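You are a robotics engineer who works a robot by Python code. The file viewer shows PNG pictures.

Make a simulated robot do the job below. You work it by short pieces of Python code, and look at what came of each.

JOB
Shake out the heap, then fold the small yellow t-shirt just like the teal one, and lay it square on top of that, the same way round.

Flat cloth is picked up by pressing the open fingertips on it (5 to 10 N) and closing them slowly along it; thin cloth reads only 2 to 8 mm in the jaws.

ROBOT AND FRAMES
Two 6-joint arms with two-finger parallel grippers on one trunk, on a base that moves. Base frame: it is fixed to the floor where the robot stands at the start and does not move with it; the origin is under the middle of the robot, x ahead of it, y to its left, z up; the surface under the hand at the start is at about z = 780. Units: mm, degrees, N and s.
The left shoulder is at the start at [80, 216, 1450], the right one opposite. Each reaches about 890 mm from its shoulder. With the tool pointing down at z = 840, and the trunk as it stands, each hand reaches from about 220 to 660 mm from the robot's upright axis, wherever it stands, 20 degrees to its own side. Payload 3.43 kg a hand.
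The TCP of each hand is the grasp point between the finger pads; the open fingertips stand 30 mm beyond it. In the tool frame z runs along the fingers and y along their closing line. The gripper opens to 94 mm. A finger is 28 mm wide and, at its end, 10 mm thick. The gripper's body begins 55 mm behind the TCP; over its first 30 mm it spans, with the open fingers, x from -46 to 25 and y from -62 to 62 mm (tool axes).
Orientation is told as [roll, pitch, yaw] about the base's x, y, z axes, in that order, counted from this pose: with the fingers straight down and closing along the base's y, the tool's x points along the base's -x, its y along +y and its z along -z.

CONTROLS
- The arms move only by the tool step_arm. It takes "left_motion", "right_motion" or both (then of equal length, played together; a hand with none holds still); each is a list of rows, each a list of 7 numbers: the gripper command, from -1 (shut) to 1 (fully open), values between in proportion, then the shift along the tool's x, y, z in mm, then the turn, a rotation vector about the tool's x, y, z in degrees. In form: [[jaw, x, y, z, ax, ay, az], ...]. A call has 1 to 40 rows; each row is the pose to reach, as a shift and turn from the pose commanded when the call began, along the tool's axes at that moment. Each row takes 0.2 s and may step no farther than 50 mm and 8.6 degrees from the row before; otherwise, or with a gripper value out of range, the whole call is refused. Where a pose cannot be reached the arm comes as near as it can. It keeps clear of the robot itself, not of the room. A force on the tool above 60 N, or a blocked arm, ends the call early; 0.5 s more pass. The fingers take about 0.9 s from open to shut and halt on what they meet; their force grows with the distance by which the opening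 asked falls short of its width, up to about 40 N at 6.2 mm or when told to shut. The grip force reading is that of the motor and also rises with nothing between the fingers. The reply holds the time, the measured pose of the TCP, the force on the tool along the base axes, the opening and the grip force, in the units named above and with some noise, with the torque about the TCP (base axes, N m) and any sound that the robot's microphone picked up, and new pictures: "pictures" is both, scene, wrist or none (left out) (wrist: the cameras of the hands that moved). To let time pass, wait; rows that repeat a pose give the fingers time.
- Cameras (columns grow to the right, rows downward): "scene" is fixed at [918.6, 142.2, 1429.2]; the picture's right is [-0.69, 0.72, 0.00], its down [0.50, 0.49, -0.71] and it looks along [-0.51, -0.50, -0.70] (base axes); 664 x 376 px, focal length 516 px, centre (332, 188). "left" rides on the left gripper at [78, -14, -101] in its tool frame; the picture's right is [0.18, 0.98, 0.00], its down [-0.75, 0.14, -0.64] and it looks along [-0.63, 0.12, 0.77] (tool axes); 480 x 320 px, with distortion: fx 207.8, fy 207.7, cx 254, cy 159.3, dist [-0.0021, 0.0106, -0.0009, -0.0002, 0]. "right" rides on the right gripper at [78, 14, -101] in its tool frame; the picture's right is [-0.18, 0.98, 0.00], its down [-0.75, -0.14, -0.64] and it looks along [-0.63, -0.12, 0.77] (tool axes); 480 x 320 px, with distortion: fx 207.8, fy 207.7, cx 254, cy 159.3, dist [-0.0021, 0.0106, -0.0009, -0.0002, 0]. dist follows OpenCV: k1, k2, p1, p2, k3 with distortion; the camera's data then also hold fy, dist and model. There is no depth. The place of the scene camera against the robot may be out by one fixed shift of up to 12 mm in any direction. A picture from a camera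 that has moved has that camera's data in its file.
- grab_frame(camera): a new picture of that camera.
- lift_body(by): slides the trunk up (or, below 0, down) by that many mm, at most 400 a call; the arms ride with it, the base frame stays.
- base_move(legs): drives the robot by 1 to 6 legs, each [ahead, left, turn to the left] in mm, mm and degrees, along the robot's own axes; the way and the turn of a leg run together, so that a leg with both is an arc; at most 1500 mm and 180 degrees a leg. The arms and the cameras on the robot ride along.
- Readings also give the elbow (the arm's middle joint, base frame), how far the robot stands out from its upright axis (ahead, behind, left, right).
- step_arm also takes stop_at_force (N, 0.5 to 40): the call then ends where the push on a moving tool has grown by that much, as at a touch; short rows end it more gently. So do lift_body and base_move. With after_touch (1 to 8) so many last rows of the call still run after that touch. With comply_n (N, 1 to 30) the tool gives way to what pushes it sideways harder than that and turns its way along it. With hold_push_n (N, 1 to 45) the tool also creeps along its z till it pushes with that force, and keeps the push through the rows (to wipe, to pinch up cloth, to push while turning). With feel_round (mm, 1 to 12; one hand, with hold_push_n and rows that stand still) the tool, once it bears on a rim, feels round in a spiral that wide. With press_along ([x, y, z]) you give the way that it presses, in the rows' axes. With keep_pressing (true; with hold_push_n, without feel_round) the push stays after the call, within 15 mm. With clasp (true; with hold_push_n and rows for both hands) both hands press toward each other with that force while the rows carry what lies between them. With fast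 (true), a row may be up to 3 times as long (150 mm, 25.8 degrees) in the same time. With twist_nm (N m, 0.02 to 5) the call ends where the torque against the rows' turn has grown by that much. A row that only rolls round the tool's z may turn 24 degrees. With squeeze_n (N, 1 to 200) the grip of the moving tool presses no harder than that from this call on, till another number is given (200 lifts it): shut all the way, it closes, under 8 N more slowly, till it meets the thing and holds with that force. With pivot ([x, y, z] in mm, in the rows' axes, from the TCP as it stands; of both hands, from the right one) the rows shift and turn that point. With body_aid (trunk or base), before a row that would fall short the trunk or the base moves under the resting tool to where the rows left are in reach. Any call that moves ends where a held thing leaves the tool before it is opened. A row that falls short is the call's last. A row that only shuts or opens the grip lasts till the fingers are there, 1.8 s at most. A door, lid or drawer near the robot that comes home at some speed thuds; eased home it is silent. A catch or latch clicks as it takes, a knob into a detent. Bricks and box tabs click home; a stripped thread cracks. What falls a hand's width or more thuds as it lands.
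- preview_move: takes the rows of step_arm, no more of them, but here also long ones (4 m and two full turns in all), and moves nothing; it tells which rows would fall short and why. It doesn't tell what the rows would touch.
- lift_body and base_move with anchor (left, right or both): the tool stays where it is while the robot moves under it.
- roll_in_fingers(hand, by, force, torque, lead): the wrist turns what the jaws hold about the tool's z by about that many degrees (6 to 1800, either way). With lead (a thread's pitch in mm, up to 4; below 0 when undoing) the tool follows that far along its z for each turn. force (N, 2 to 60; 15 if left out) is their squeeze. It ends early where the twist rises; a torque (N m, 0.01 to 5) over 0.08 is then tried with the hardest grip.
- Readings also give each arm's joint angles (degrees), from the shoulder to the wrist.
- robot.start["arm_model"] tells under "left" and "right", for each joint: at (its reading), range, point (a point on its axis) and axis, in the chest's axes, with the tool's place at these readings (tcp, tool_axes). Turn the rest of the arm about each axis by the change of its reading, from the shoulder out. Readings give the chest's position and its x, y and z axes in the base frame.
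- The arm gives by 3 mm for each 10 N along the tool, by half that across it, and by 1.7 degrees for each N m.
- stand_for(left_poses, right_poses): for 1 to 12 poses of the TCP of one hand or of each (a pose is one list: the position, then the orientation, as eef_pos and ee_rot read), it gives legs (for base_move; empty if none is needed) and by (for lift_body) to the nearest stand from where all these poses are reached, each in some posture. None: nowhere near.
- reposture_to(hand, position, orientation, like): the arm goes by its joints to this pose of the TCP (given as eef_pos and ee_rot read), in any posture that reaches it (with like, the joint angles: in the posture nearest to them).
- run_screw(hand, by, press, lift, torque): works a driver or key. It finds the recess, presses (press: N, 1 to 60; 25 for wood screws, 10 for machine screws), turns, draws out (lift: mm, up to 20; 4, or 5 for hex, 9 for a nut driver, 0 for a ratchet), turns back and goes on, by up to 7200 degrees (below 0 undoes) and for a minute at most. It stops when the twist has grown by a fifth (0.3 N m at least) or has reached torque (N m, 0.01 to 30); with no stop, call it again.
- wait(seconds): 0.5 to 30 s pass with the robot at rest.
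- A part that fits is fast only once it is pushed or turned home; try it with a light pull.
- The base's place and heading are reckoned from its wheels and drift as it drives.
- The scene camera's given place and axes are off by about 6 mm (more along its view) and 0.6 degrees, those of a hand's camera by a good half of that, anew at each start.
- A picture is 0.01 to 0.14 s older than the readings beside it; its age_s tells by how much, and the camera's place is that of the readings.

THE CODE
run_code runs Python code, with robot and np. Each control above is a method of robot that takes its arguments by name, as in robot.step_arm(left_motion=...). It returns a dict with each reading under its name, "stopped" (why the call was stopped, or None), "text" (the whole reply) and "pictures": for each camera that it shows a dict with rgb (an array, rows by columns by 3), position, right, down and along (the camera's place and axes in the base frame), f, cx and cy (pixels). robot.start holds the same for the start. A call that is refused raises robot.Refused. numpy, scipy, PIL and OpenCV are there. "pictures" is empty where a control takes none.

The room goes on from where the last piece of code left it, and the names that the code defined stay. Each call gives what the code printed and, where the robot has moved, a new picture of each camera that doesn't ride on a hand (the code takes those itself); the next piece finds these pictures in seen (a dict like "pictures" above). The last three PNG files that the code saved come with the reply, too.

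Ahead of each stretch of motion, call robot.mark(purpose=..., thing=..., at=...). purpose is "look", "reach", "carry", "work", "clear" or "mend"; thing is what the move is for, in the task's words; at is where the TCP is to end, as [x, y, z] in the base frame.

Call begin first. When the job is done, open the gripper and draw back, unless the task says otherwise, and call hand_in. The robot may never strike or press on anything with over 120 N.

Request:
begin()

```text
The code runs in /workdir/runs/start0.
time_s: 0.0
left_eef_pos: [531.8, -5.2, 1030.4]
left_ee_rot: [0.0, 0.0, 0.0]
left_wrist_force: [0.0, 0.0, 0.0]
left_torque: [0.0, 0.0, 0.0]
left_gripper_width: 94.0
left_grip_force: 0.0
left_joint angles: [-26.0, 26.8, 0.0, 86.6, 0.0, -113.4, 26.1]
left_elbow: [257.0, 129.0, 1143.0]
right_eef_pos: [395.9, -416.3, 989.9]
right_ee_rot: [-0.1, -0.2, 0.0]
right_wrist_force: [0.0, 0.0, 0.0]
right_torque: [0.0, 0.0, 0.0]
right_gripper_width: 94.0
right_grip_force: 0.1
right_joint angles: [32.4, 5.3, 0.0, 110.0, 0.0, -115.1, -32.5]
right_elbow: [139.0, -253.0, 1093.0]
trunk travel left (down, up): [-782.0, 58.0]
robot x, y, heading: [-0.3, 0.9, -0.1]
stands out: [580.0, 330.0, 310.0, 480.0]
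chest position: [0.3, -0.1, 1450.0]
chest axes: [[1.0, 0.0, -0.0002], [0.0, 1.0, 0.0001], [0.0002, -0.0001, 1.0]]
at 0 s; pictures: scene
```

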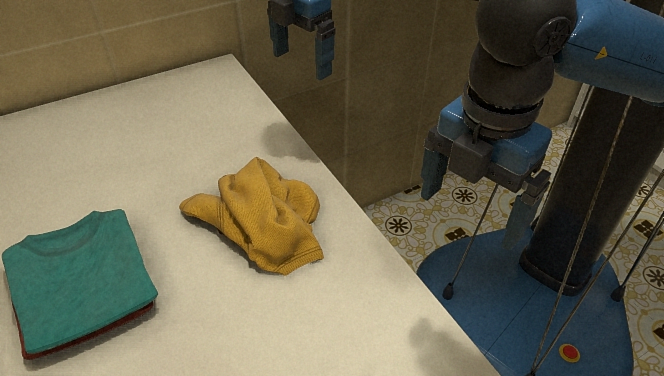

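```python
import numpy as np, cv2, json
from PIL import Image
print(robot.start.keys())
print(robot.start['arm_model'])
P={}
for c in ['scene','left','right']:
    r=robot.grab_frame(camera=c)
    p=r['pictures'][c]; P[c]=p
    print(c,{k:v for k,v in p.items() if k!='rgb'})
    im=Image.fromarray(p['rgb']); im=im.resize((im.width*2,im.height*2),Image.LANCZOS); im.save(f'{c}.png')
print(r['text'])
```

```text
dict_keys(['stopped', 'text', 'time_s', 'left_eef_pos', 'left_ee_rot', 'left_wrist_force', 'left_torque', 'left_gripper_width', 'left_grip_force', 'left_joint angles', 'left_elbow', 'right_eef_pos', 'right_ee_rot', 'right_wrist_force', 'right_torque', 'right_gripper_width', 'right_grip_force', 'right_joint angles', 'right_elbow', 'trunk travel left (down, up)', 'robot x, y, heading', 'stands out', 'chest position', 'chest axes', 'pictures', 'arm_model'])
{'left': {'at': [-26.04, 26.82, 0.0, 86.61, 0.02, -113.41, 26.09], 'range': [[-107.0, 107.0], [-66.0, 124.0], [0.0, 0.0], [2.0, 147.0], [-164.0, 164.0], [-115.0, 115.0], [-172.0, 172.0]], 'point': [[79.7, 215.8, 102.1], [79.7, 215.8, 0.2], [123.8, 194.2, -96.8], [256.3, 129.5, -306.5], [353.3, 82.1, -300.1], [531.4, -4.9, -214.2], [531.4, -4.9, -284.2]], 'axis': [[-0.0002, 0.0001, 1.0], [-0.439, -0.8985, 0.0], [0.0, 0.0, 0.0], [-0.439, -0.8985, 0.0], [-0.8244, 0.4028, -0.3977], [-0.4391, -0.8985, 0.0003], [-0.0002, 0.0004, 1.0]], 'slides': [False, False, False, False, False, False, False], 'tcp': [531.4, -5.0, -419.2], 'tool_axes': [[-1.0, -0.0008, -0.0002], [-0.0008, 1.0, -0.0004], [0.0002, -0.0004, -1.0]]}, 'right': {'at': [32.43, 5.31, 0.0, 110.03, 0.0, -115.13, -32.48], 'range': [[-107.0, 107.0], [-66.0, 124.0], [0.0, 0.0], [2.0, 147.0], [-164.0, 164.0], [-115.0, 115.0], [-172.0, 172.0]], 'point': [[79.7, -215.5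, 102.1], [79.7, -215.5, 0.2], [88.2, -220.9, -108.0], [139.2, -253.3, -357.2], [230.1, -311.0, -347.1], [394.8, -415.7, -254.6], [395.0, -415.8, -324.6]], 'axis': [[0.0002, -0.0001, -1.0], [-0.5363, -0.844, 0.0], [0.0, 0.0, 0.0], [-0.5363, -0.844, 0.0], [0.7627, -0.4847, 0.4283], [-0.5363, -0.844, 0.0], [0.0034, -0.0021, -1.0]], 'slides': [False, False, False, False, False, False, False], 'tcp': [395.4, -416.1, -459.6], 'tool_axes': [[-1.0, -0.0008, -0.0034], [-0.0008, 1.0, -0.0021], [0.0034, -0.0021, -1.0]]}}
scene {'position': array([ 918.6,  142.2, 1429.2]), 'right': array([-0.6948,  0.7192,  0.    ]), 'down': array([ 0.5032,  0.486 , -0.7145]), 'along': array([-0.5139, -0.4964, -0.6996]), 'f': 516.5, 'cx': 332.0, 'cy': 188.0, 'age_s': 0.112}
left {'position': array([ 455. ,  -19.1, 1131.7]), 'right': array([-0.1856,  0.9827,  0.0014]), 'down': array([0.7533, 0.1414, 0.6423]), 'along': array([ 0.6309,  0.1202, -0.7665]), 'f': 207.8, 'cx': 254.0, 'cy': 159.3, 'fy': 207.7, 'dist': array([-0.0021,  0.0106, -0.0009, -0.0002,  0.    ]), 'model': 'radial', 'age_s': 0.142}
right {'position': array([ 317.2, -401.2, 1091.8]), 'right': array([1.826e-01, 9.832e-01, 2.000e-04]), 'down': array([ 0.7516, -0.1398,  0.6447]), 'along': array([ 0.6339, -0.1175, -0.7644]), 'f': 207.8, 'cx': 254.0, 'cy': 159.3, 'fy': 207.7, 'dist': array([-0.0021,  0.0106, -0.0009, -0.0002,  0.    ]), 'model': 'radial', 'age_s': 0.139}
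taken
at 0 s; pictures: scene.png, left.png, right.png
```

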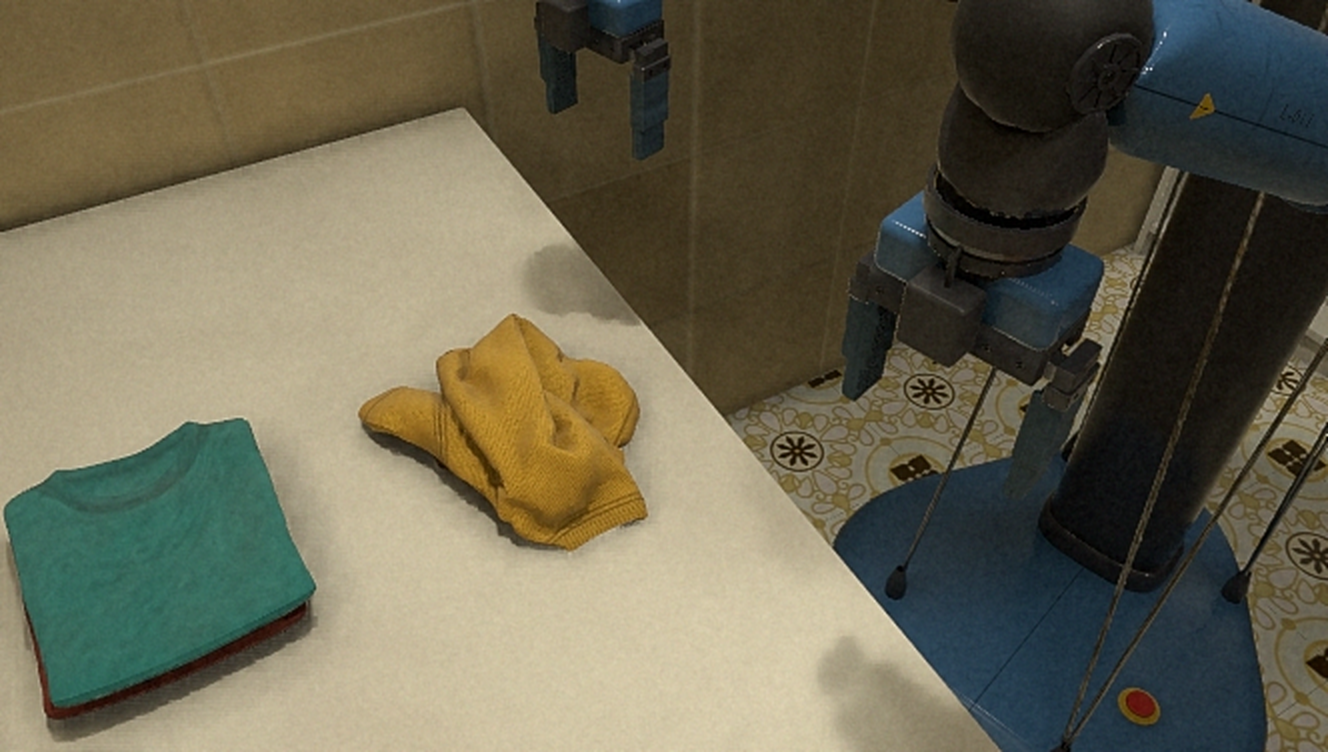

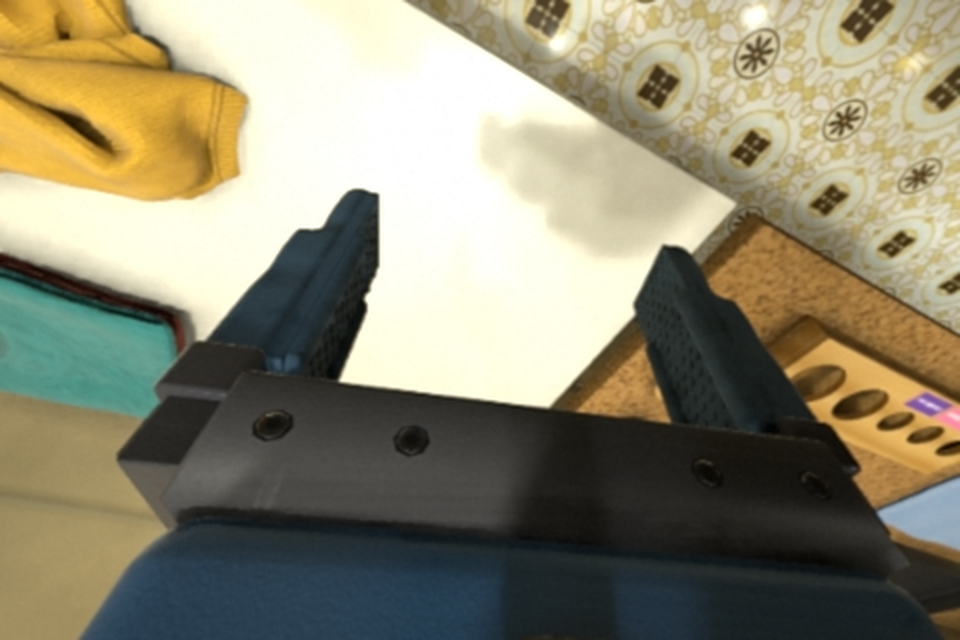

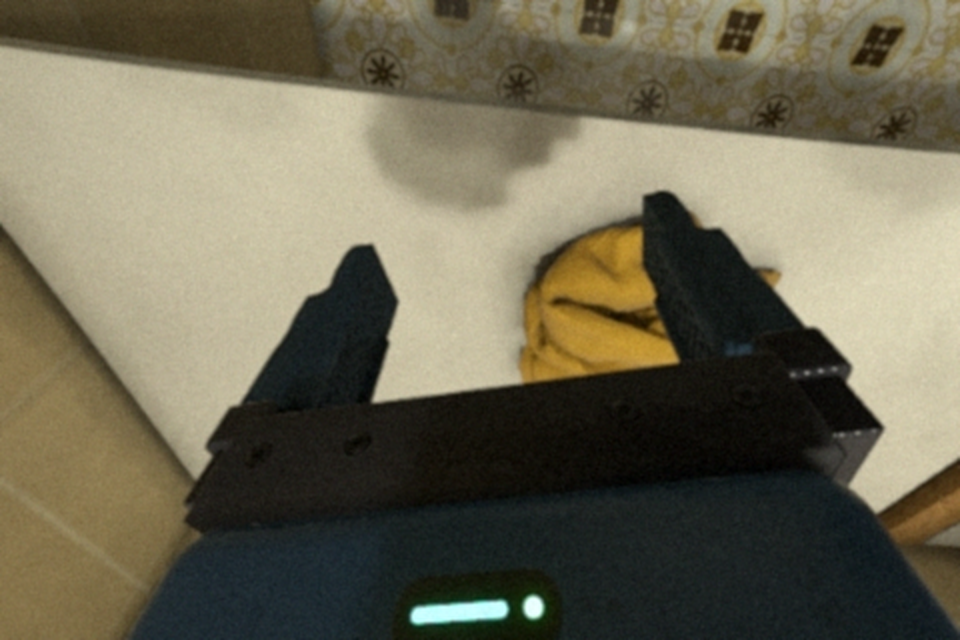

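```python
from scipy.spatial.transform import Rotation as Rot
def ray(p,u,v):
    if 'dist' in p:
        K=np.array([[p['f'],0,p['cx']],[0,p['fy'],p['cy']],[0,0,1]])
        xy=cv2.undistortPoints(np.array([[[u,v]]],float),K,np.array(p['dist']))[0,0]
    else: xy=[(u-p['cx'])/p['f'],(v-p['cy'])/p['f']]
    d=xy[0]*np.array(p['right'])+xy[1]*np.array(p['down'])+np.array(p['along'])
    return d/np.linalg.norm(d)
def onz(p,u,v,z=780):
    d=ray(p,u,v); o=np.array(p['position']); return o+d*(z-o[2])/d[2]
def proj(p,X):
    X=np.asarray(X,float)-p['position']
    x=X@p['right']; y=X@p['down']; z=X@p['along']
    zz=np.where(z>1,z,np.nan)
    x=x/zz;y=y/zz
    if 'dist' in p:
        k1,k2,p1,p2,k3=p['dist']; r2=x*x+y*y
        f=1+k1*r2+k2*r2*r2
        x,y=x*f+2*p1*x*y+p2*(r2+2*x*x), y*f+p1*(r2+2*y*y)+2*p2*x*y
    return np.stack([x*p['f']+p['cx'],y*p.get('fy',p['f'])+p['cy']],-1)
def ortho(p,name=None,z=780,xr=(150,1000),yr=(-800,400),s=1.0,grid=50):
    # image: up=+x, left=+y
    xs=np.arange(xr[1],xr[0],-1/s); ys=np.arange(yr[1],yr[0],-1/s)
    Y,X=np.meshgrid(ys,xs)
    uv=proj(p,np.stack([X,Y,np.full_like(X,z)],-1))
    uv=np.nan_to_num(uv,nan=-1e4).astype(np.float32)
    im=cv2.remap(p['rgb'],uv[...,0],uv[...,1],cv2.INTER_CUBIC)
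    im=np.ascontiguousarray(im)
    if grid:
        ov=im.copy()
        for x in range(int(np.ceil(xr[0]/grid))*grid,xr[1],grid):
            r=int((xr[1]-x)*s); cv2.line(ov,(0,r),(im.shape[1],r),(0,0,255),1)
        for y in range(int(np.ceil(yr[0]/grid))*grid,yr[1],grid):
            c=int((yr[1]-y)*s); cv2.line(ov,(c,0),(c,im.shape[0]),(0,0,255),1)
        im=cv2.addWeighted(im,.78,ov,.22,0)
        for x in range(int(np.ceil(xr[0]/grid))*grid,xr[1],grid):
            r=int((xr[1]-x)*s); cv2.putText(im,str(x),(2,r-2),0,.4,(255,0,0),1)
        for y in range(int(np.ceil(yr[0]/grid))*grid,yr[1],grid):
            c=int((yr[1]-y)*s); cv2.putText(im,str(y),(c+1,12),0,.35,(255,0,0),1)
    if name: Image.fromarray(im).save(name)
    return im
for c in P: ortho(P[c],f'o_{c}.png')
```

```text
at 0 s; pictures: o_scene.png, o_left.png, o_right.png
```

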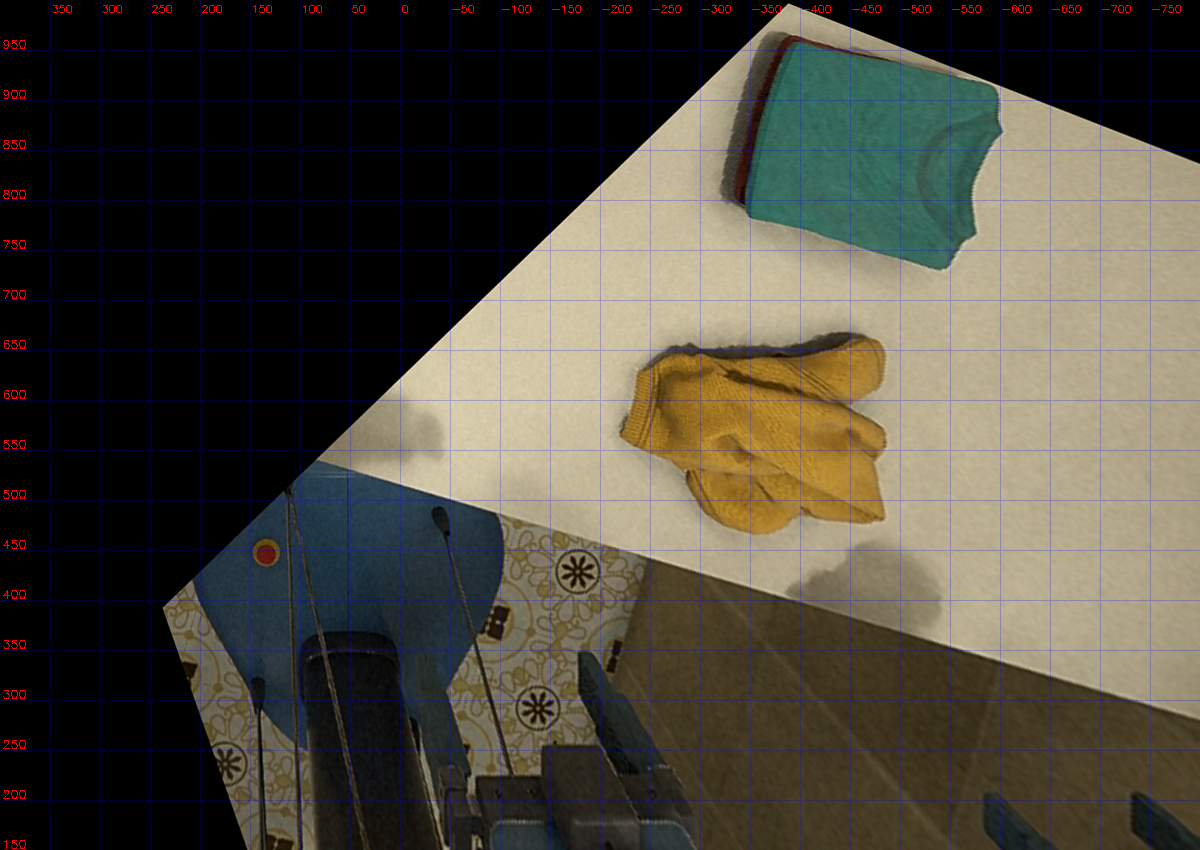

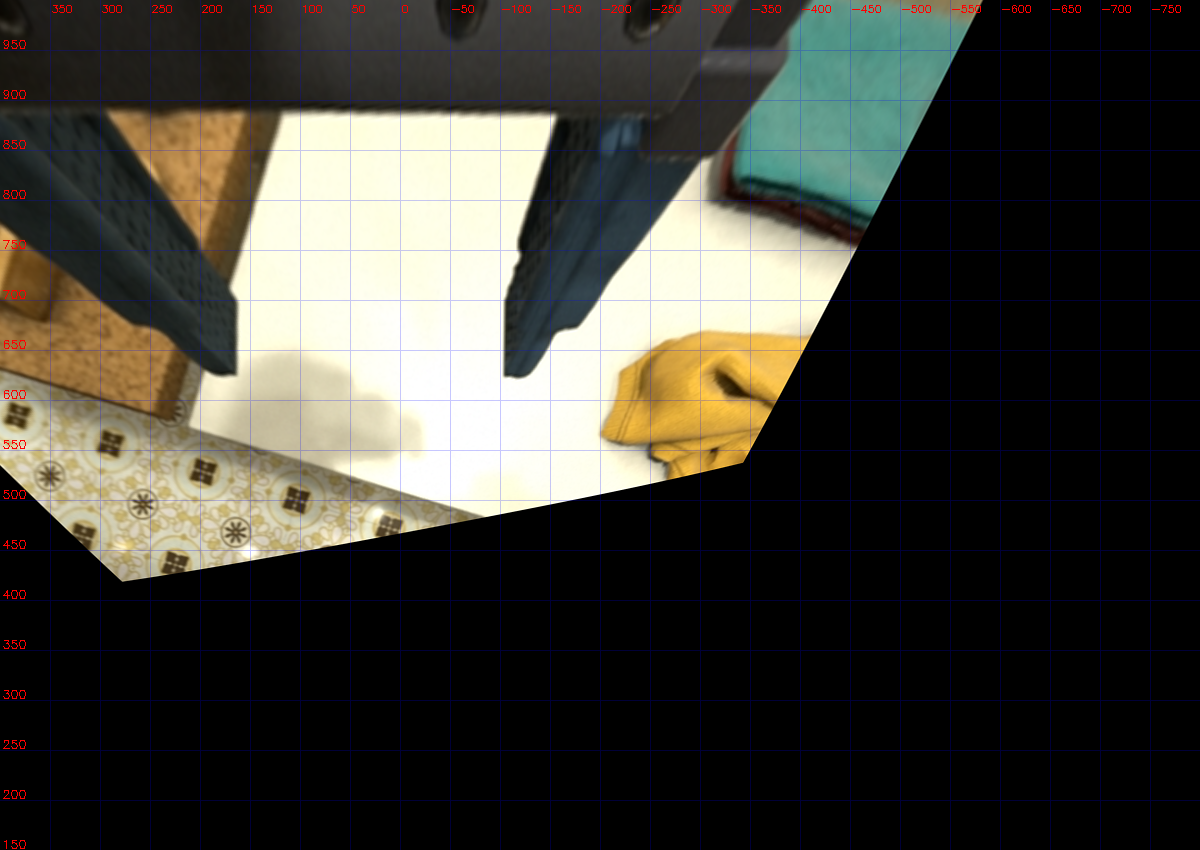

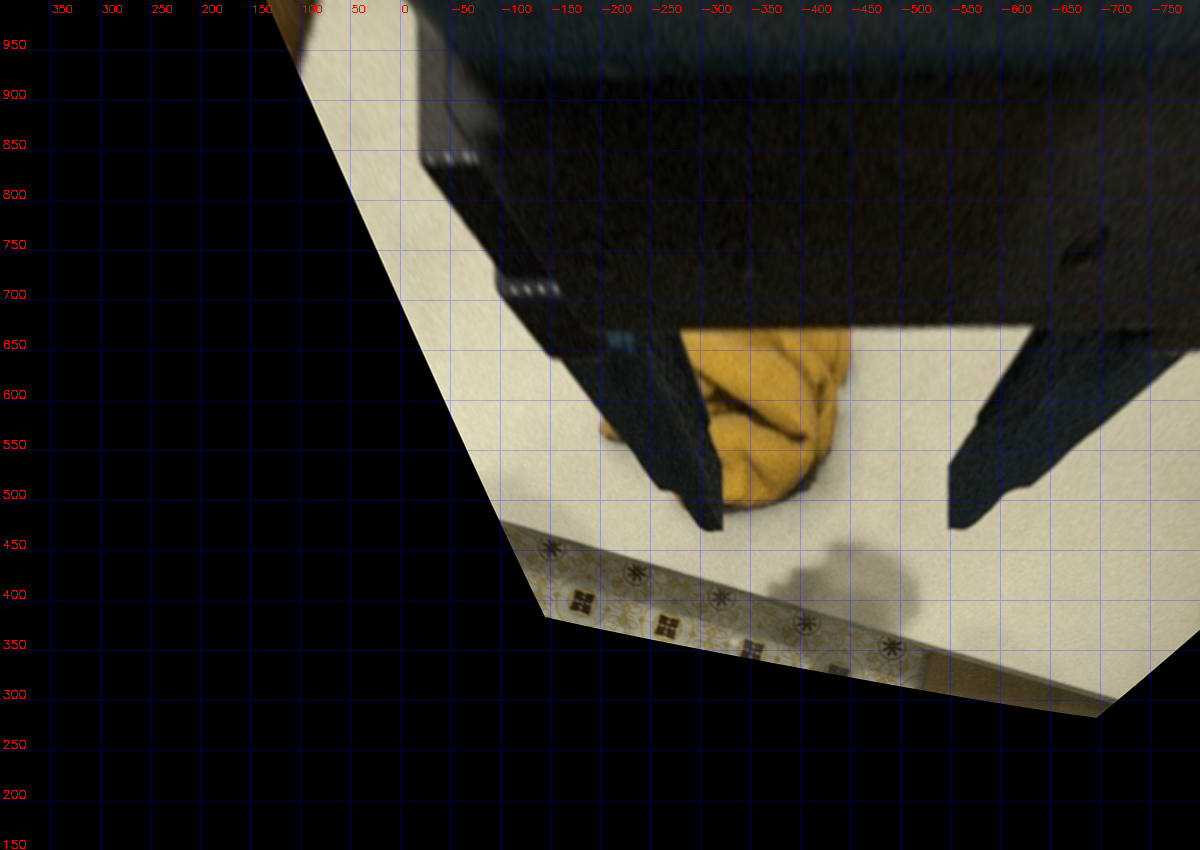

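```python
def avg(cam,n=6):
    ps=[robot.grab_frame(camera=cam)['pictures'][cam] for _ in range(n)]
    p=dict(ps[-1]); p['rgb']=np.mean([q['rgb'].astype(float) for q in ps],0).round().astype(np.uint8); return p
def crop(p,box,k,name,gam=1.0):
    im=Image.fromarray(p['rgb']).crop(box); im=im.resize((im.width*k,im.height*k),Image.BICUBIC)
    a=(255*(np.array(im)/255.)**gam).astype(np.uint8); Image.fromarray(a).save(name)
S0=avg('scene',10)
crop(S0,(165,140,345,290),6,'heap.png',.8)
crop(S0,(0,195,180,376),6,'teal.png',.75)
for uv in [(232,54),(0,117),(500,376),(363,208)]: print(uv,onz(S0,*uv))
L0=avg('left'); R0=avg('right')
crop(L0,(0,0,160,220),5,'l.png')
print(robot.grab_frame(camera='scene')['text'])
```

```text
(232, 54) [ 274.83178662 -819.46173816  780.        ]
(0, 117) [ 771.28678852 -964.8412921   780.        ]
(500, 376) [541.97769049  84.31324645 780.        ]
(363, 208) [ 440.031869   -245.58369996  780.        ]
taken
at 0 s; pictures: heap.png, teal.png, l.png
```

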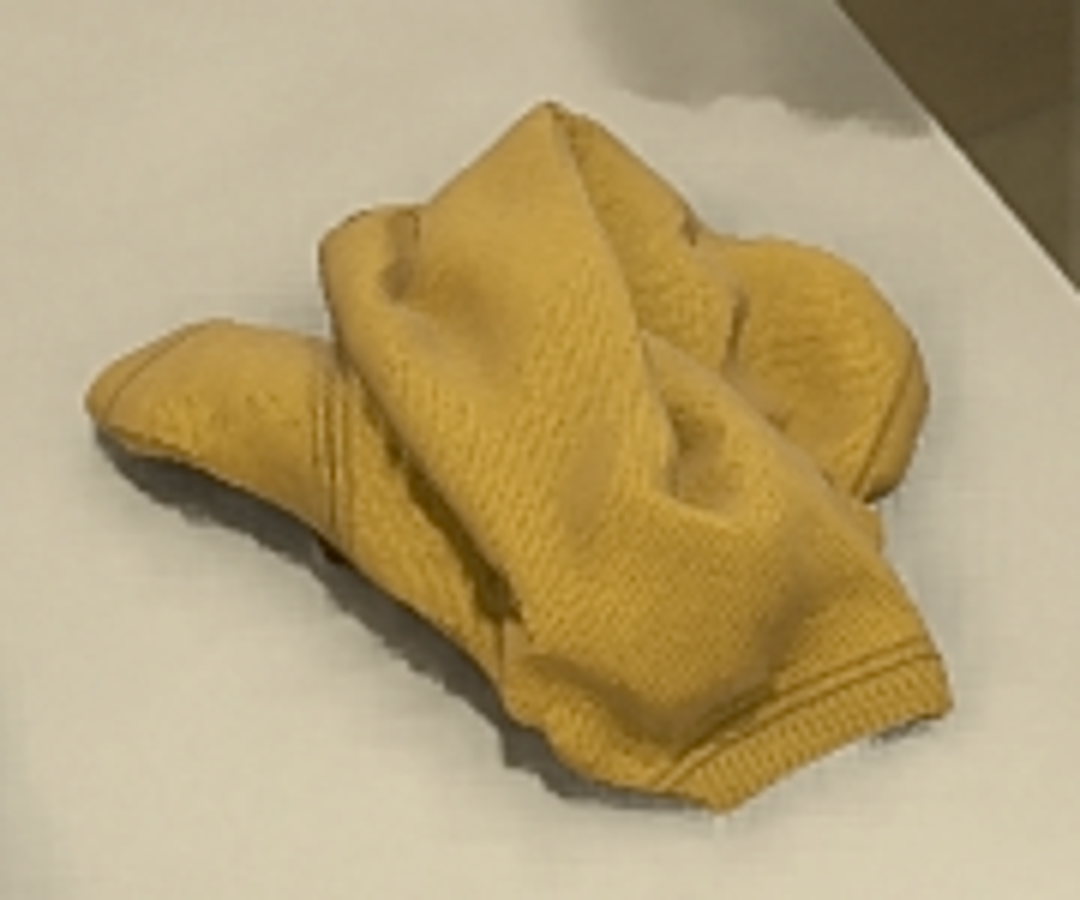

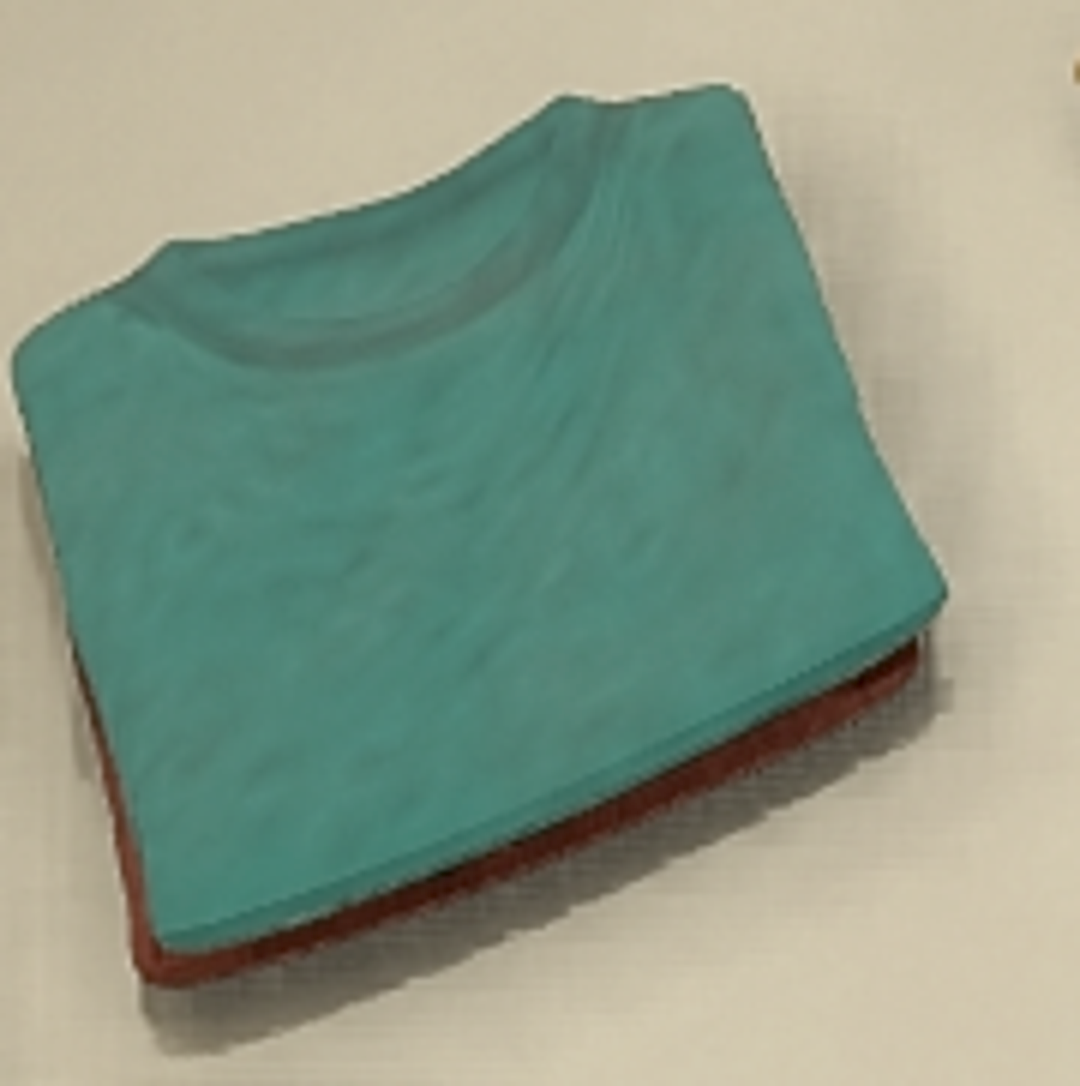

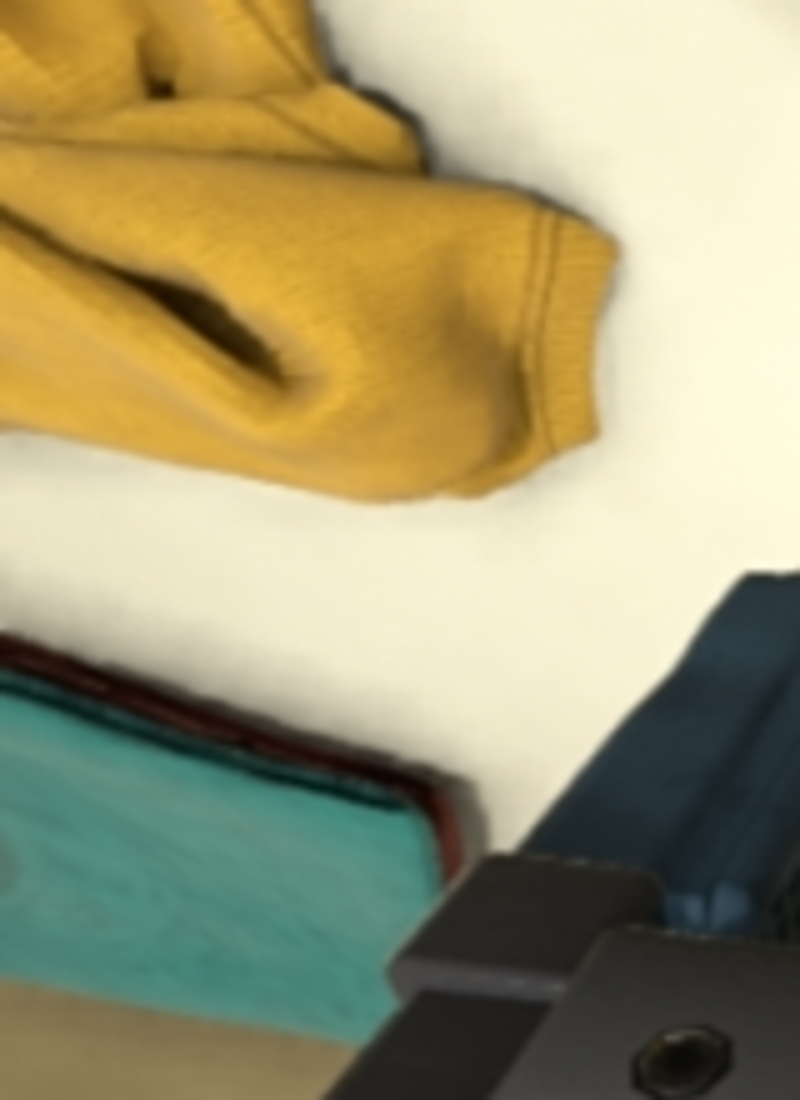

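```python
def tri(obs):
    A=np.zeros((3,3));b=np.zeros(3)
    for p,u,v in obs:
        d=ray(p,u,v);M=np.eye(3)-np.outer(d,d);A+=M;b+=M@p['position']
    X=np.linalg.solve(A,b)
    return X,[np.linalg.norm(np.cross(ray(p,u,v),X-p['position'])) for p,u,v in obs]
e1=onz(S0,232,54);e2=onz(S0,500,376);d=e2-e1;TH=np.degrees(np.arctan2(d[1],d[0]))-90;print(TH)
RT=Rot.from_euler('z',TH,degrees=True).as_matrix()
def toT(X): return np.asarray(X,float)@RT
def toB(X): return np.asarray(X,float)@RT.T
np.set_printoptions(precision=1,suppress=True)
print('edge',toT(e1),toT(e2))
# teal corner near-left
X,e=tri([(S0,947/6,195+592/6),(L0,418/5,805/5)]);print('teal corner',X,toT(X),e)
X,e=tri([(S0,165+950/6,140+712/6),(L0,618/5,250/5)]);print('rib c1',X,toT(X),e)
X,e=tri([(S0,165+722/6,140+810/6),(L0,598/5,437/5)]);print('rib c2',X,toT(X),e)
for z in (805,815,825):
    print(z,[toT(onz(S0,u/6,195+v/6,z))[:2] for u,v in [(947,592),(160,945),(12,355),(738,85),(565,95),(172,242)]])
# column foot / wires
for z in (150,200,250,300):
    print(z,onz(S0,556,278,z),onz(S0,448,293,z),onz(S0,618,296,z),onz(S0,535,376,z))
for uv in [(496,185),(632,98)]:
    print(uv,[onz(S0,*uv,z) for z in (600,700,780,900,1000)])
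print('left table corner',toT(onz(L0,368,103)),toT(onz(L0,277,203)))
```

```text
-16.467097405681784
edge [ 495.8 -707.9  780. ] [495.8 234.5 780. ]
teal corner [ 791.1 -315.8  811.1] [848.2 -78.6 811.1] [np.float64(7.5084320861773355), np.float64(7.508432086177442)]
rib c1 [ 568.3 -207.8  781.7] [603.9 -38.2 781.7] [np.float64(7.760475080377974), np.float64(7.760475080378034)]
rib c2 [ 630.9 -227.3  781.6] [669.5 -39.2 781.6] [np.float64(7.950001771696275), np.float64(7.950001771696181)]
805 [array([849.4, -92.8]), array([1023.8,  -87.4]), array([1036.3, -280.6]), array([ 852.7, -285.1]), array([ 895.1, -304.7]), array([ 996.1, -301.1])]
815 [array([849.2, -85. ]), array([1020.9,  -79.6]), array([1033.2, -269.8]), array([ 852.5, -274.1]), array([ 894.2, -293.5]), array([ 993.6, -289.9])]
825 [array([849.1, -77.1]), array([1017.9,  -71.9]), array([1030. , -258.9]), array([ 852.3, -263.2]), array([ 893.3, -282.2]), array([ 991.1, -278.7])]
150 [-210.7  -12.7  150. ] [  59.1 -215.2  150. ] [-276.8  147.4  150. ] [113.7  93.1 150. ]
200 [-166.6   -6.7  200. ] [  92.7 -201.3  200. ] [-230.1  147.2  200. ] [145.2  95.  200. ]
250 [-122.4   -0.6  250. ] [ 126.3 -187.3  250. ] [-183.4  147.   250. ] [176.7  96.9 250. ]
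300 [-78.3   5.4 300. ] [ 159.9 -173.3  300. ] [-136.7  146.8  300. ] [208.1  98.9 300. ]
(496, 185) [array([  39.3, -180.8,  600. ]), array([ 145.4, -141.8,  700. ]), array([ 230.2, -110.6,  780. ]), array([357.5, -63.9, 900. ]), array([ 463.5,  -25. , 1000. ])]
(632, 98) [array([-530.7,  -93.3,  600. ]), array([-355.9,  -64.9,  700. ]), array([-216.1,  -42.2,  780. ]), array([ -6.3,  -8.1, 900. ]), array([ 168.5,   20.3, 1000. ])]
left table corner [492.7 368.  780. ] [811.8 370.4 780. ]
at 0 s; pictures: none, as the robot has not moved
```

```python
goal=toB([255,-130,0]);print(goal)
hand_end=toB([255+532,-135,1030])
robot.mark(purpose="reach",thing="yellow t-shirt heap",at=[float(v) for v in hand_end])
# one arc: body-frame displacement that lands on the goal
th=np.radians(TH)
V=np.array([[np.sin(th),-(1-np.cos(th))],[1-np.cos(th),np.sin(th)]])/th
leg=np.linalg.solve(V,goal[:2]);print(leg)
r=robot.base_move(legs=[[float(leg[0]),float(leg[1]),float(TH)]])
print(r['text'])
L1=avg('left');R1=avg('right');S1=avg('scene')
crop(L1,(0,0,480,320),2,'left.png');crop(R1,(0,0,480,320),2,'right.png')
```

```text
[ 207.7 -197.     0. ]
[ 234.6 -165.7]
time_s: 3.3
left_eef_pos: [717.5, -357.2, 1029.7]
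left_ee_rot: [0.0, 0.1, -16.8]
left_wrist_force: [0.8, -1.9, 0.4]
left_torque: [0.41, 0.02, 0.1]
left_gripper_width: 94.0
left_grip_force: 0.2
left_joint angles: [-26.0, 26.8, 0.0, 86.5, 0.0, -113.3, 26.1]
left_elbow: [493.0, -148.0, 1144.0]
right_eef_pos: [468.0, -711.0, 989.4]
right_ee_rot: [-0.1, -0.1, -16.8]
right_wrist_force: [-0.7, -0.2, 0.3]
right_torque: [-0.08, -0.15, 0.04]
right_gripper_width: 94.0
right_grip_force: 0.1
right_joint angles: [32.4, 5.3, 0.0, 110.1, 0.0, -115.1, -32.5]
right_elbow: [269.0, -480.0, 1093.0]
trunk travel left (down, up): [-782.0, 58.0]
robot x, y, heading: [208.1, -198.6, -16.6]
stands out: [580.0, 410.0, 350.0, 480.0]
chest position: [210.2, -198.5, 1450.0]
chest axes: [[0.9571, -0.2897, -0.0008], [0.2897, 0.9571, 0.0006], [0.0006, -0.0008, 1.0]]
at 3 s; pictures: scene, left.png, right.png
```

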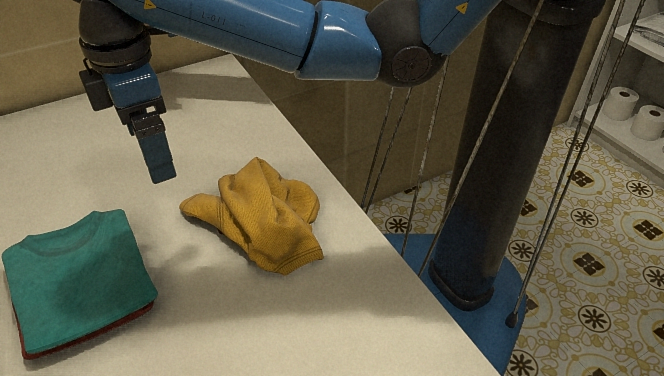

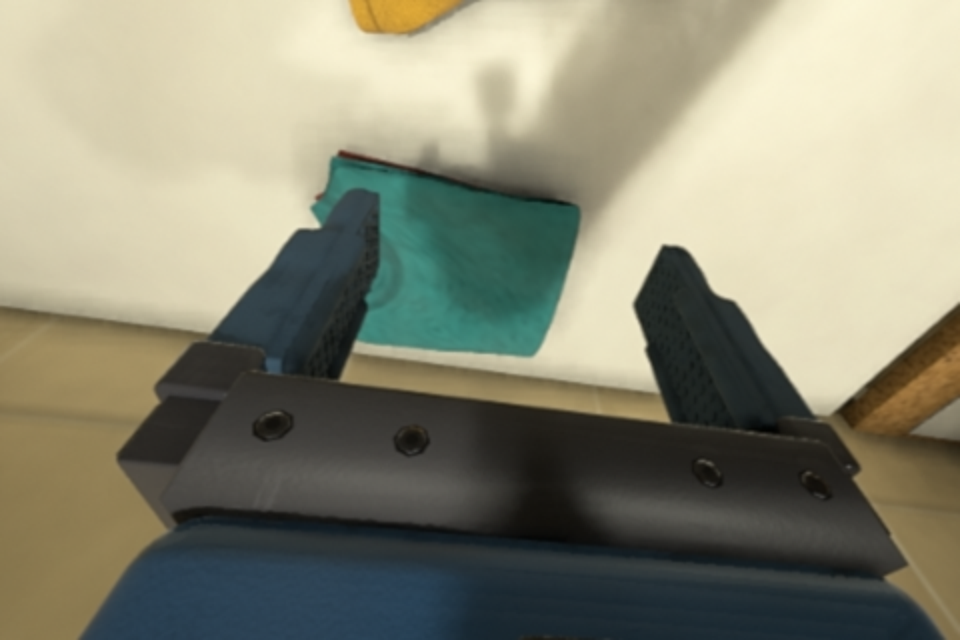

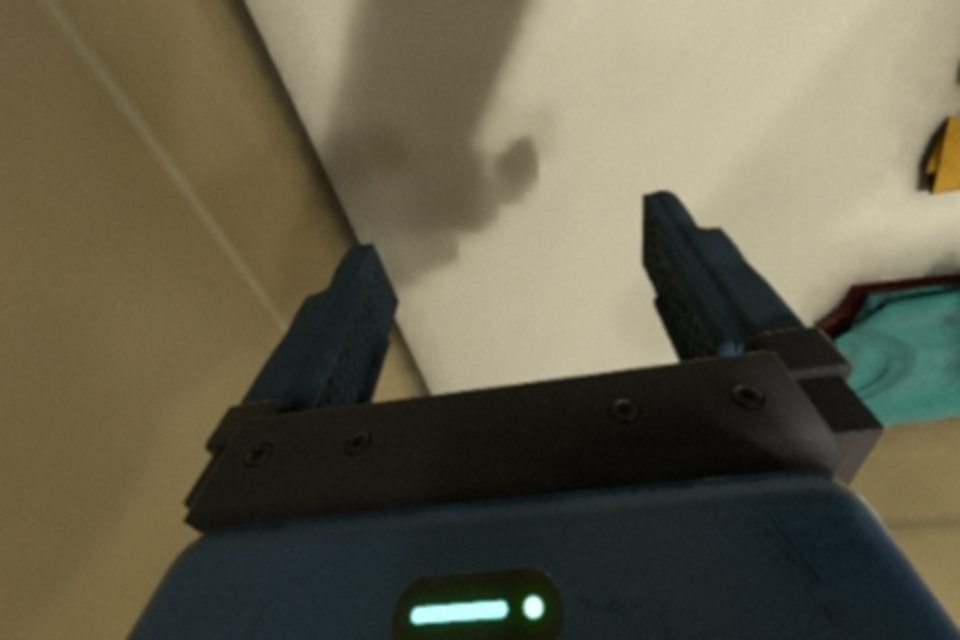

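```python
def orthoT(p,name=None,z=782,ar=(440,1120),br=(-620,380),s=1.2,grid=50,gam=1.0,marks=()):
    As=np.arange(ar[1],ar[0],-1/s); Bs=np.arange(br[1],br[0],-1/s)
    B,A=np.meshgrid(Bs,As)
    uv=proj(p,toB(np.stack([A,B,np.full_like(A,z)],-1)))
    uv=np.nan_to_num(uv,nan=-1e4).astype(np.float32)
    im=np.ascontiguousarray(cv2.remap(p['rgb'],uv[...,0],uv[...,1],cv2.INTER_CUBIC))
    im=(255*(im/255.)**gam).astype(np.uint8)
    if grid:
        ov=im.copy()
        ga=range(int(np.ceil(ar[0]/grid))*grid,ar[1],grid); gb=range(int(np.ceil(br[0]/grid))*grid,br[1],grid)
        for x in ga: r=int((ar[1]-x)*s); cv2.line(ov,(0,r),(im.shape[1],r),(0,0,255),1)
        for y in gb: c=int((br[1]-y)*s); cv2.line(ov,(c,0),(c,im.shape[0]),(0,0,255),1)
        im=cv2.addWeighted(im,.8,ov,.2,0)
        for x in ga: r=int((ar[1]-x)*s); cv2.putText(im,str(x),(2,r-2),0,.45,(255,0,0),1)
        for y in gb: c=int((br[1]-y)*s); cv2.putText(im,str(y),(c+1,12),0,.42,(255,0,0),1)
    for m in marks: cv2.circle(im,(int((br[1]-m[1])*s),int((ar[1]-m[0])*s)),3,(255,0,255),-1)
    if name: Image.fromarray(im).save(name)
    return im
a=orthoT(L1,None,z=812,ar=(780,1130),br=(-340,10),s=2); b=orthoT(S1,None,z=812,ar=(780,1130),br=(-340,10),s=2,gam=.8)
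Image.fromarray(np.hstack([a,b])).save('stack.png')
X,e=tri([(L1,580/2,207/2),(L0,418/5,805/5)]);print('teal corner',toT(X),e)
print('wall',toT(onz(L1,0,153)),toT(onz(L1,330,196)),toT(onz(L1,418,207)))
print('right edge',toT(onz(R1,122,0)),toT(onz(R1,215,197)))
# fingertip overlay in scene
R0m=np.array([[-1,0,0],[0,1,0],[0,0,-1.]])
def Rof(rpy): return Rot.from_euler('xyz',rpy,degrees=True).as_matrix()@R0m
def overlay(p,r,k=5,name='ov.png',hands=('left','right'),half=45):
    outs=[]
    for h in hands:
        pos=np.array(r[h+'_eef_pos']);R=Rof(r[h+'_ee_rot']);w=r[h+'_gripper_width']/2
        c=proj(p,pos+R@[0,0,10])
        if not(0<c[0]<664 and 0<c[1]<376): continue
        x0,y0=int(c[0])-half,int(c[1])-half
        im=np.array(Image.fromarray(p['rgb']).crop((x0,y0,x0+2*half,y0+2*half)).resize((2*half*k,2*half*k),Image.BICUBIC))
        im=(255*(im/255.)**.6).astype(np.uint8)
        for sy in(-1,1):
            pts=[proj(p,pos+R@[x,sy*(w+t),30]) for x,t in[(-14,0),(14,0),(14,10),(-14,10)]]
            pts=((np.array(pts)-[x0,y0]+.5)*k).astype(np.int32);cv2.polylines(im,[pts],True,(255,0,0),1)
        outs.append(im)
    return outs
o=overlay(S0,robot.start,half=70,k=4)+overlay(S1,r,half=70,k=4)
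Image.fromarray(np.hstack(o)).save('ov.png')
```

```text
teal corner [845.5 -69.3 810.6] [np.float64(2.9432208047247475), np.float64(2.9432208047245223)]
wall [1079.6 -628.2  780. ] [1088.4  116.8  780. ] [1089.2  371.5  780. ]
right edge [ 557.4 -690.   780. ] [ 923.4 -693.2  780. ]
at 3 s; pictures: stack.png
```

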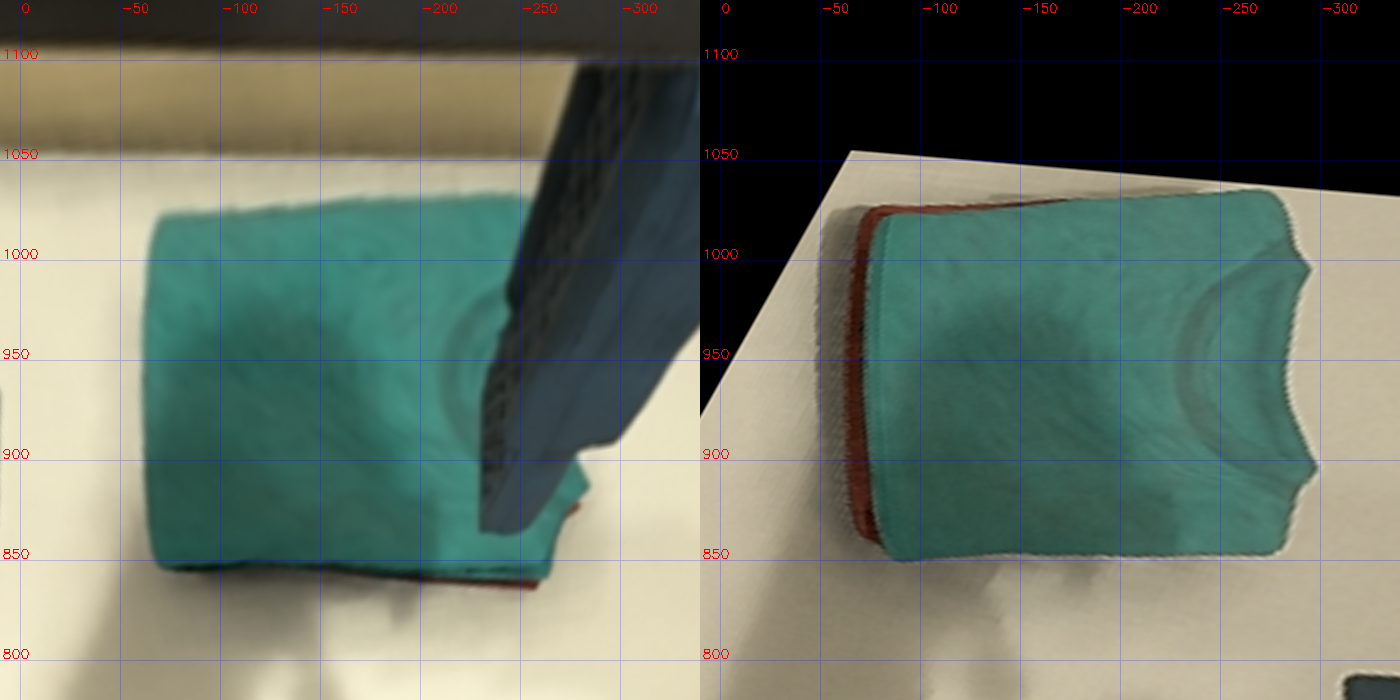

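View /workdir/runs/start0/ov.png

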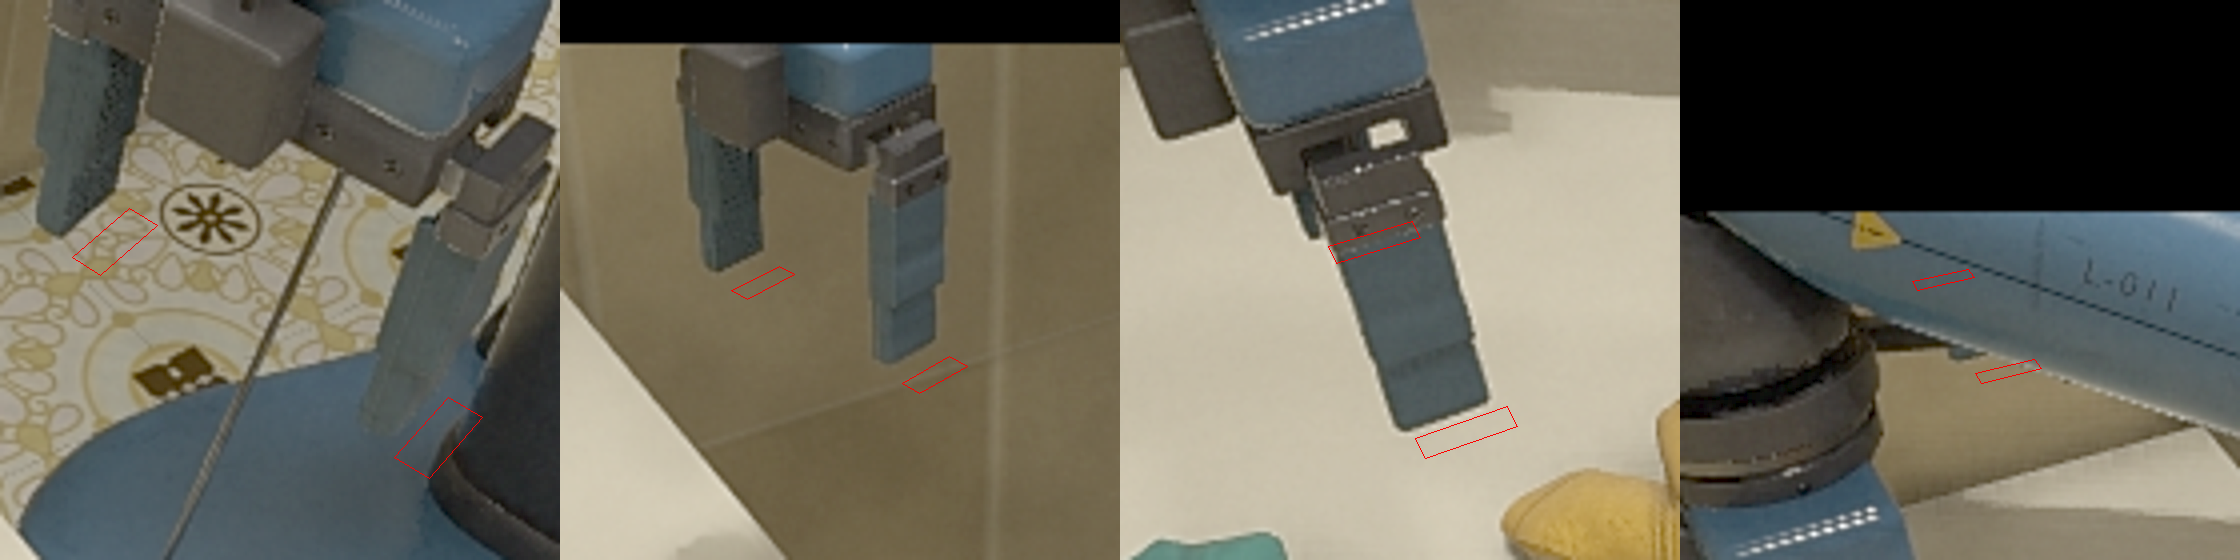

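```python
from scipy.optimize import least_squares
def tipX(r,h,x,y): 
    return np.array(r[h+'_eef_pos'])+Rof(r[h+'_ee_rot'])@[x,y,30]
cal=[]
for rr,h,y,off in [(robot.start,'left',57,(-10.7,-9.3)),(robot.start,'left',-47,(-10.7,-9)),(robot.start,'right',57,(-8,-7)),(robot.start,'right',-47,(-8,-7)),(r,'left',57,(-6.5,-6.3))]:
    X=tipX(rr,h,0,y);cal.append((X,proj(S0,X)+off))
cal.append((toB([494,-690,780]),np.array([232,54.])))
cal.append((toB([845.5,-69.3,810.6]),np.array([947/6-.5,195+592/6-.5])))
cal.append((toB([888,-283,811]),np.array([565/6-.5,195+95/6-.5])))
SC0={k:np.array(S0[k]) for k in('position','right','down','along')}
def fixcam(p,q):
    p=dict(p);R=Rot.from_rotvec(q[3:],degrees=True).as_matrix()
    p['position']=SC0['position']+q[:3]
    for k in('right','down','along'):p[k]=R@SC0[k]
    return p
def res(q): 
    p=fixcam(S0,q);return np.concatenate([(proj(p,X)-uv)/1.0 for X,uv in cal]+[q[:3]/10,q[3:]/.6])
QS=least_squares(res,np.zeros(6)).x;print(QS,res(QS))
def scene(n=6): return fixcam(avg('scene',n),QS)
S0c=fixcam(S0,QS)

# ---- motion helpers, all in the table frame (a ahead, b left) ----
from scipy.spatial.transform import Slerp
from scipy.interpolate import PchipInterpolator
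def RTool(yaw=0,tilt=0,tdir=0):
    # yaw about z; then the fingers lean by tilt toward the direction tdir (deg from +a)
    ax=np.array([np.sin(np.radians(tdir)),-np.cos(np.radians(tdir)),0])
    return Rot.from_rotvec(ax*tilt,degrees=True).as_matrix()@Rot.from_euler('z',yaw,degrees=True).as_matrix()@R0m
CMD={};LAST=[r]
def sync(r,hands=('left','right')):
    for h in hands:
        j=CMD[h][2] if h in CMD else 1.0
        CMD[h]=[toT(r[h+'_eef_pos']),RT.T@Rof(r[h+'_ee_rot']),j]
sync(r)
def jw(mm): return float(np.clip(mm/47-1,-1,1))
def path(h,wps,n,ts=None,ease=True):
    p0,R0,j0=CMD[h]
    ps=[p0];Rs=[R0];js=[j0]
    for w in wps:
        ps.append(np.array(w[0],float) if w[0] is not None else ps[-1])
        Rs.append(w[1] if len(w)>1 and w[1] is not None else Rs[-1])
        js.append(w[2] if len(w)>2 and w[2] is not None else js[-1])
    if ts is None:
        d=[max(np.linalg.norm(ps[i+1]-ps[i]),5*np.degrees(Rot.from_matrix(Rs[i].T@Rs[i+1]).magnitude()),1e-3) for i in range(len(wps))]
        ts=np.cumsum([0]+d);ts=ts/ts[-1]
    else: ts=np.array([0]+list(ts),float);ts/=ts[-1]
    u=np.arange(1,n+1)/n
    if ease: u=0.5*u+0.5*(u*u*(3-2*u))
    u=np.clip(u,0,1)
    P=PchipInterpolator(ts,np.array(ps))(u);R=Slerp(ts,Rot.from_matrix(Rs))(u).as_matrix();J=np.interp(u,ts,js)
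    return [(P[i],R[i],float(J[i])) for i in range(n)]
def rows(h,seq):
    p0,R0,_=CMD[h]
    return [[float(j)]+[float(v) for v in R0.T@(p-p0)]+[float(v) for v in Rot.from_matrix(R0.T@R).as_rotvec(degrees=True)] for p,R,j in seq]
def steps(h,seq):
    p,R,_=CMD[h];m=0;a=0
    for q,S,_ in seq:
        m=max(m,np.linalg.norm(q-p));a=max(a,np.degrees(Rot.from_matrix(R.T@S).magnitude()));p,R=q,S
    return m,a
def plan(L=None,R=None,v=40,w=8.0,ts=None,ease=True,nmin=1):
    W={h:x for h,x in(('left',L),('right',R)) if x}
    for n in range(nmin,200):
        S={h:path(h,W[h],n,ts,ease) for h in W}
        if all(steps(h,S[h])[0]<=v and steps(h,S[h])[1]<=w for h in W): return S
def show(r):
    for h in('left','right'):
        print(h,'T',toT(r[h+'_eef_pos']),'cmd',CMD[h][0],'F',toT(r[h+'_wrist_force']),'w',r[h+'_gripper_width'],'g',r[h+'_grip_force'],'q',np.array(r[h+'_joint angles']))
    print('t',r['time_s'],'stopped',r['stopped'],'chest',r['chest position'][2])
def play(S,quiet=False,**kw):
    n=len(next(iter(S.values())))
    k=int(np.ceil(n/40));m=int(np.ceil(n/k))
    for i in range(0,n,m):
        r=robot.step_arm(**{h+'_motion':rows(h,S[h][i:i+m]) for h in S},**kw);LAST[0]=r
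        for h in S: CMD[h]=list(S[h][min(i+m,n)-1])
        if r['stopped'] or 'hold_push_n' in kw: sync(r,list(S))
        if r['stopped']: break
    if not quiet: show(r)
    bad=[h for h in S if np.linalg.norm(toT(r[h+'_eef_pos'])-CMD[h][0])>6]
    if bad: print('OFF',bad,r['text']);sync(r,bad)
    return r
def prev(S):
    n=len(next(iter(S.values())));idx=sorted(set(np.linspace(0,n-1,min(n,40)).round().astype(int)))
    print(robot.preview_move(**{h+'_motion':rows(h,[S[h][i] for i in idx]) for h in S})['text'])
def mark(purpose,thing,pT): robot.mark(purpose=purpose,thing=thing,at=[float(v) for v in toB(pT)])
orthoT(S0c,'heapT.png',z=795,ar=(480,800),br=(-340,20),s=3,gam=.8)
```

```text
[-1.  12.4 -2.1  0.1 -0.2 -0.2] [-0.8 -0.7  0.7  0.3  0.9  0.9  1.3  1.3 -1.5 -1.3 -1.7 -1.5  0.6  2.1
  0.8 -1.  -0.1  1.2 -0.2  0.2 -0.4 -0.3]
at 3 s; pictures: heapT.png
```

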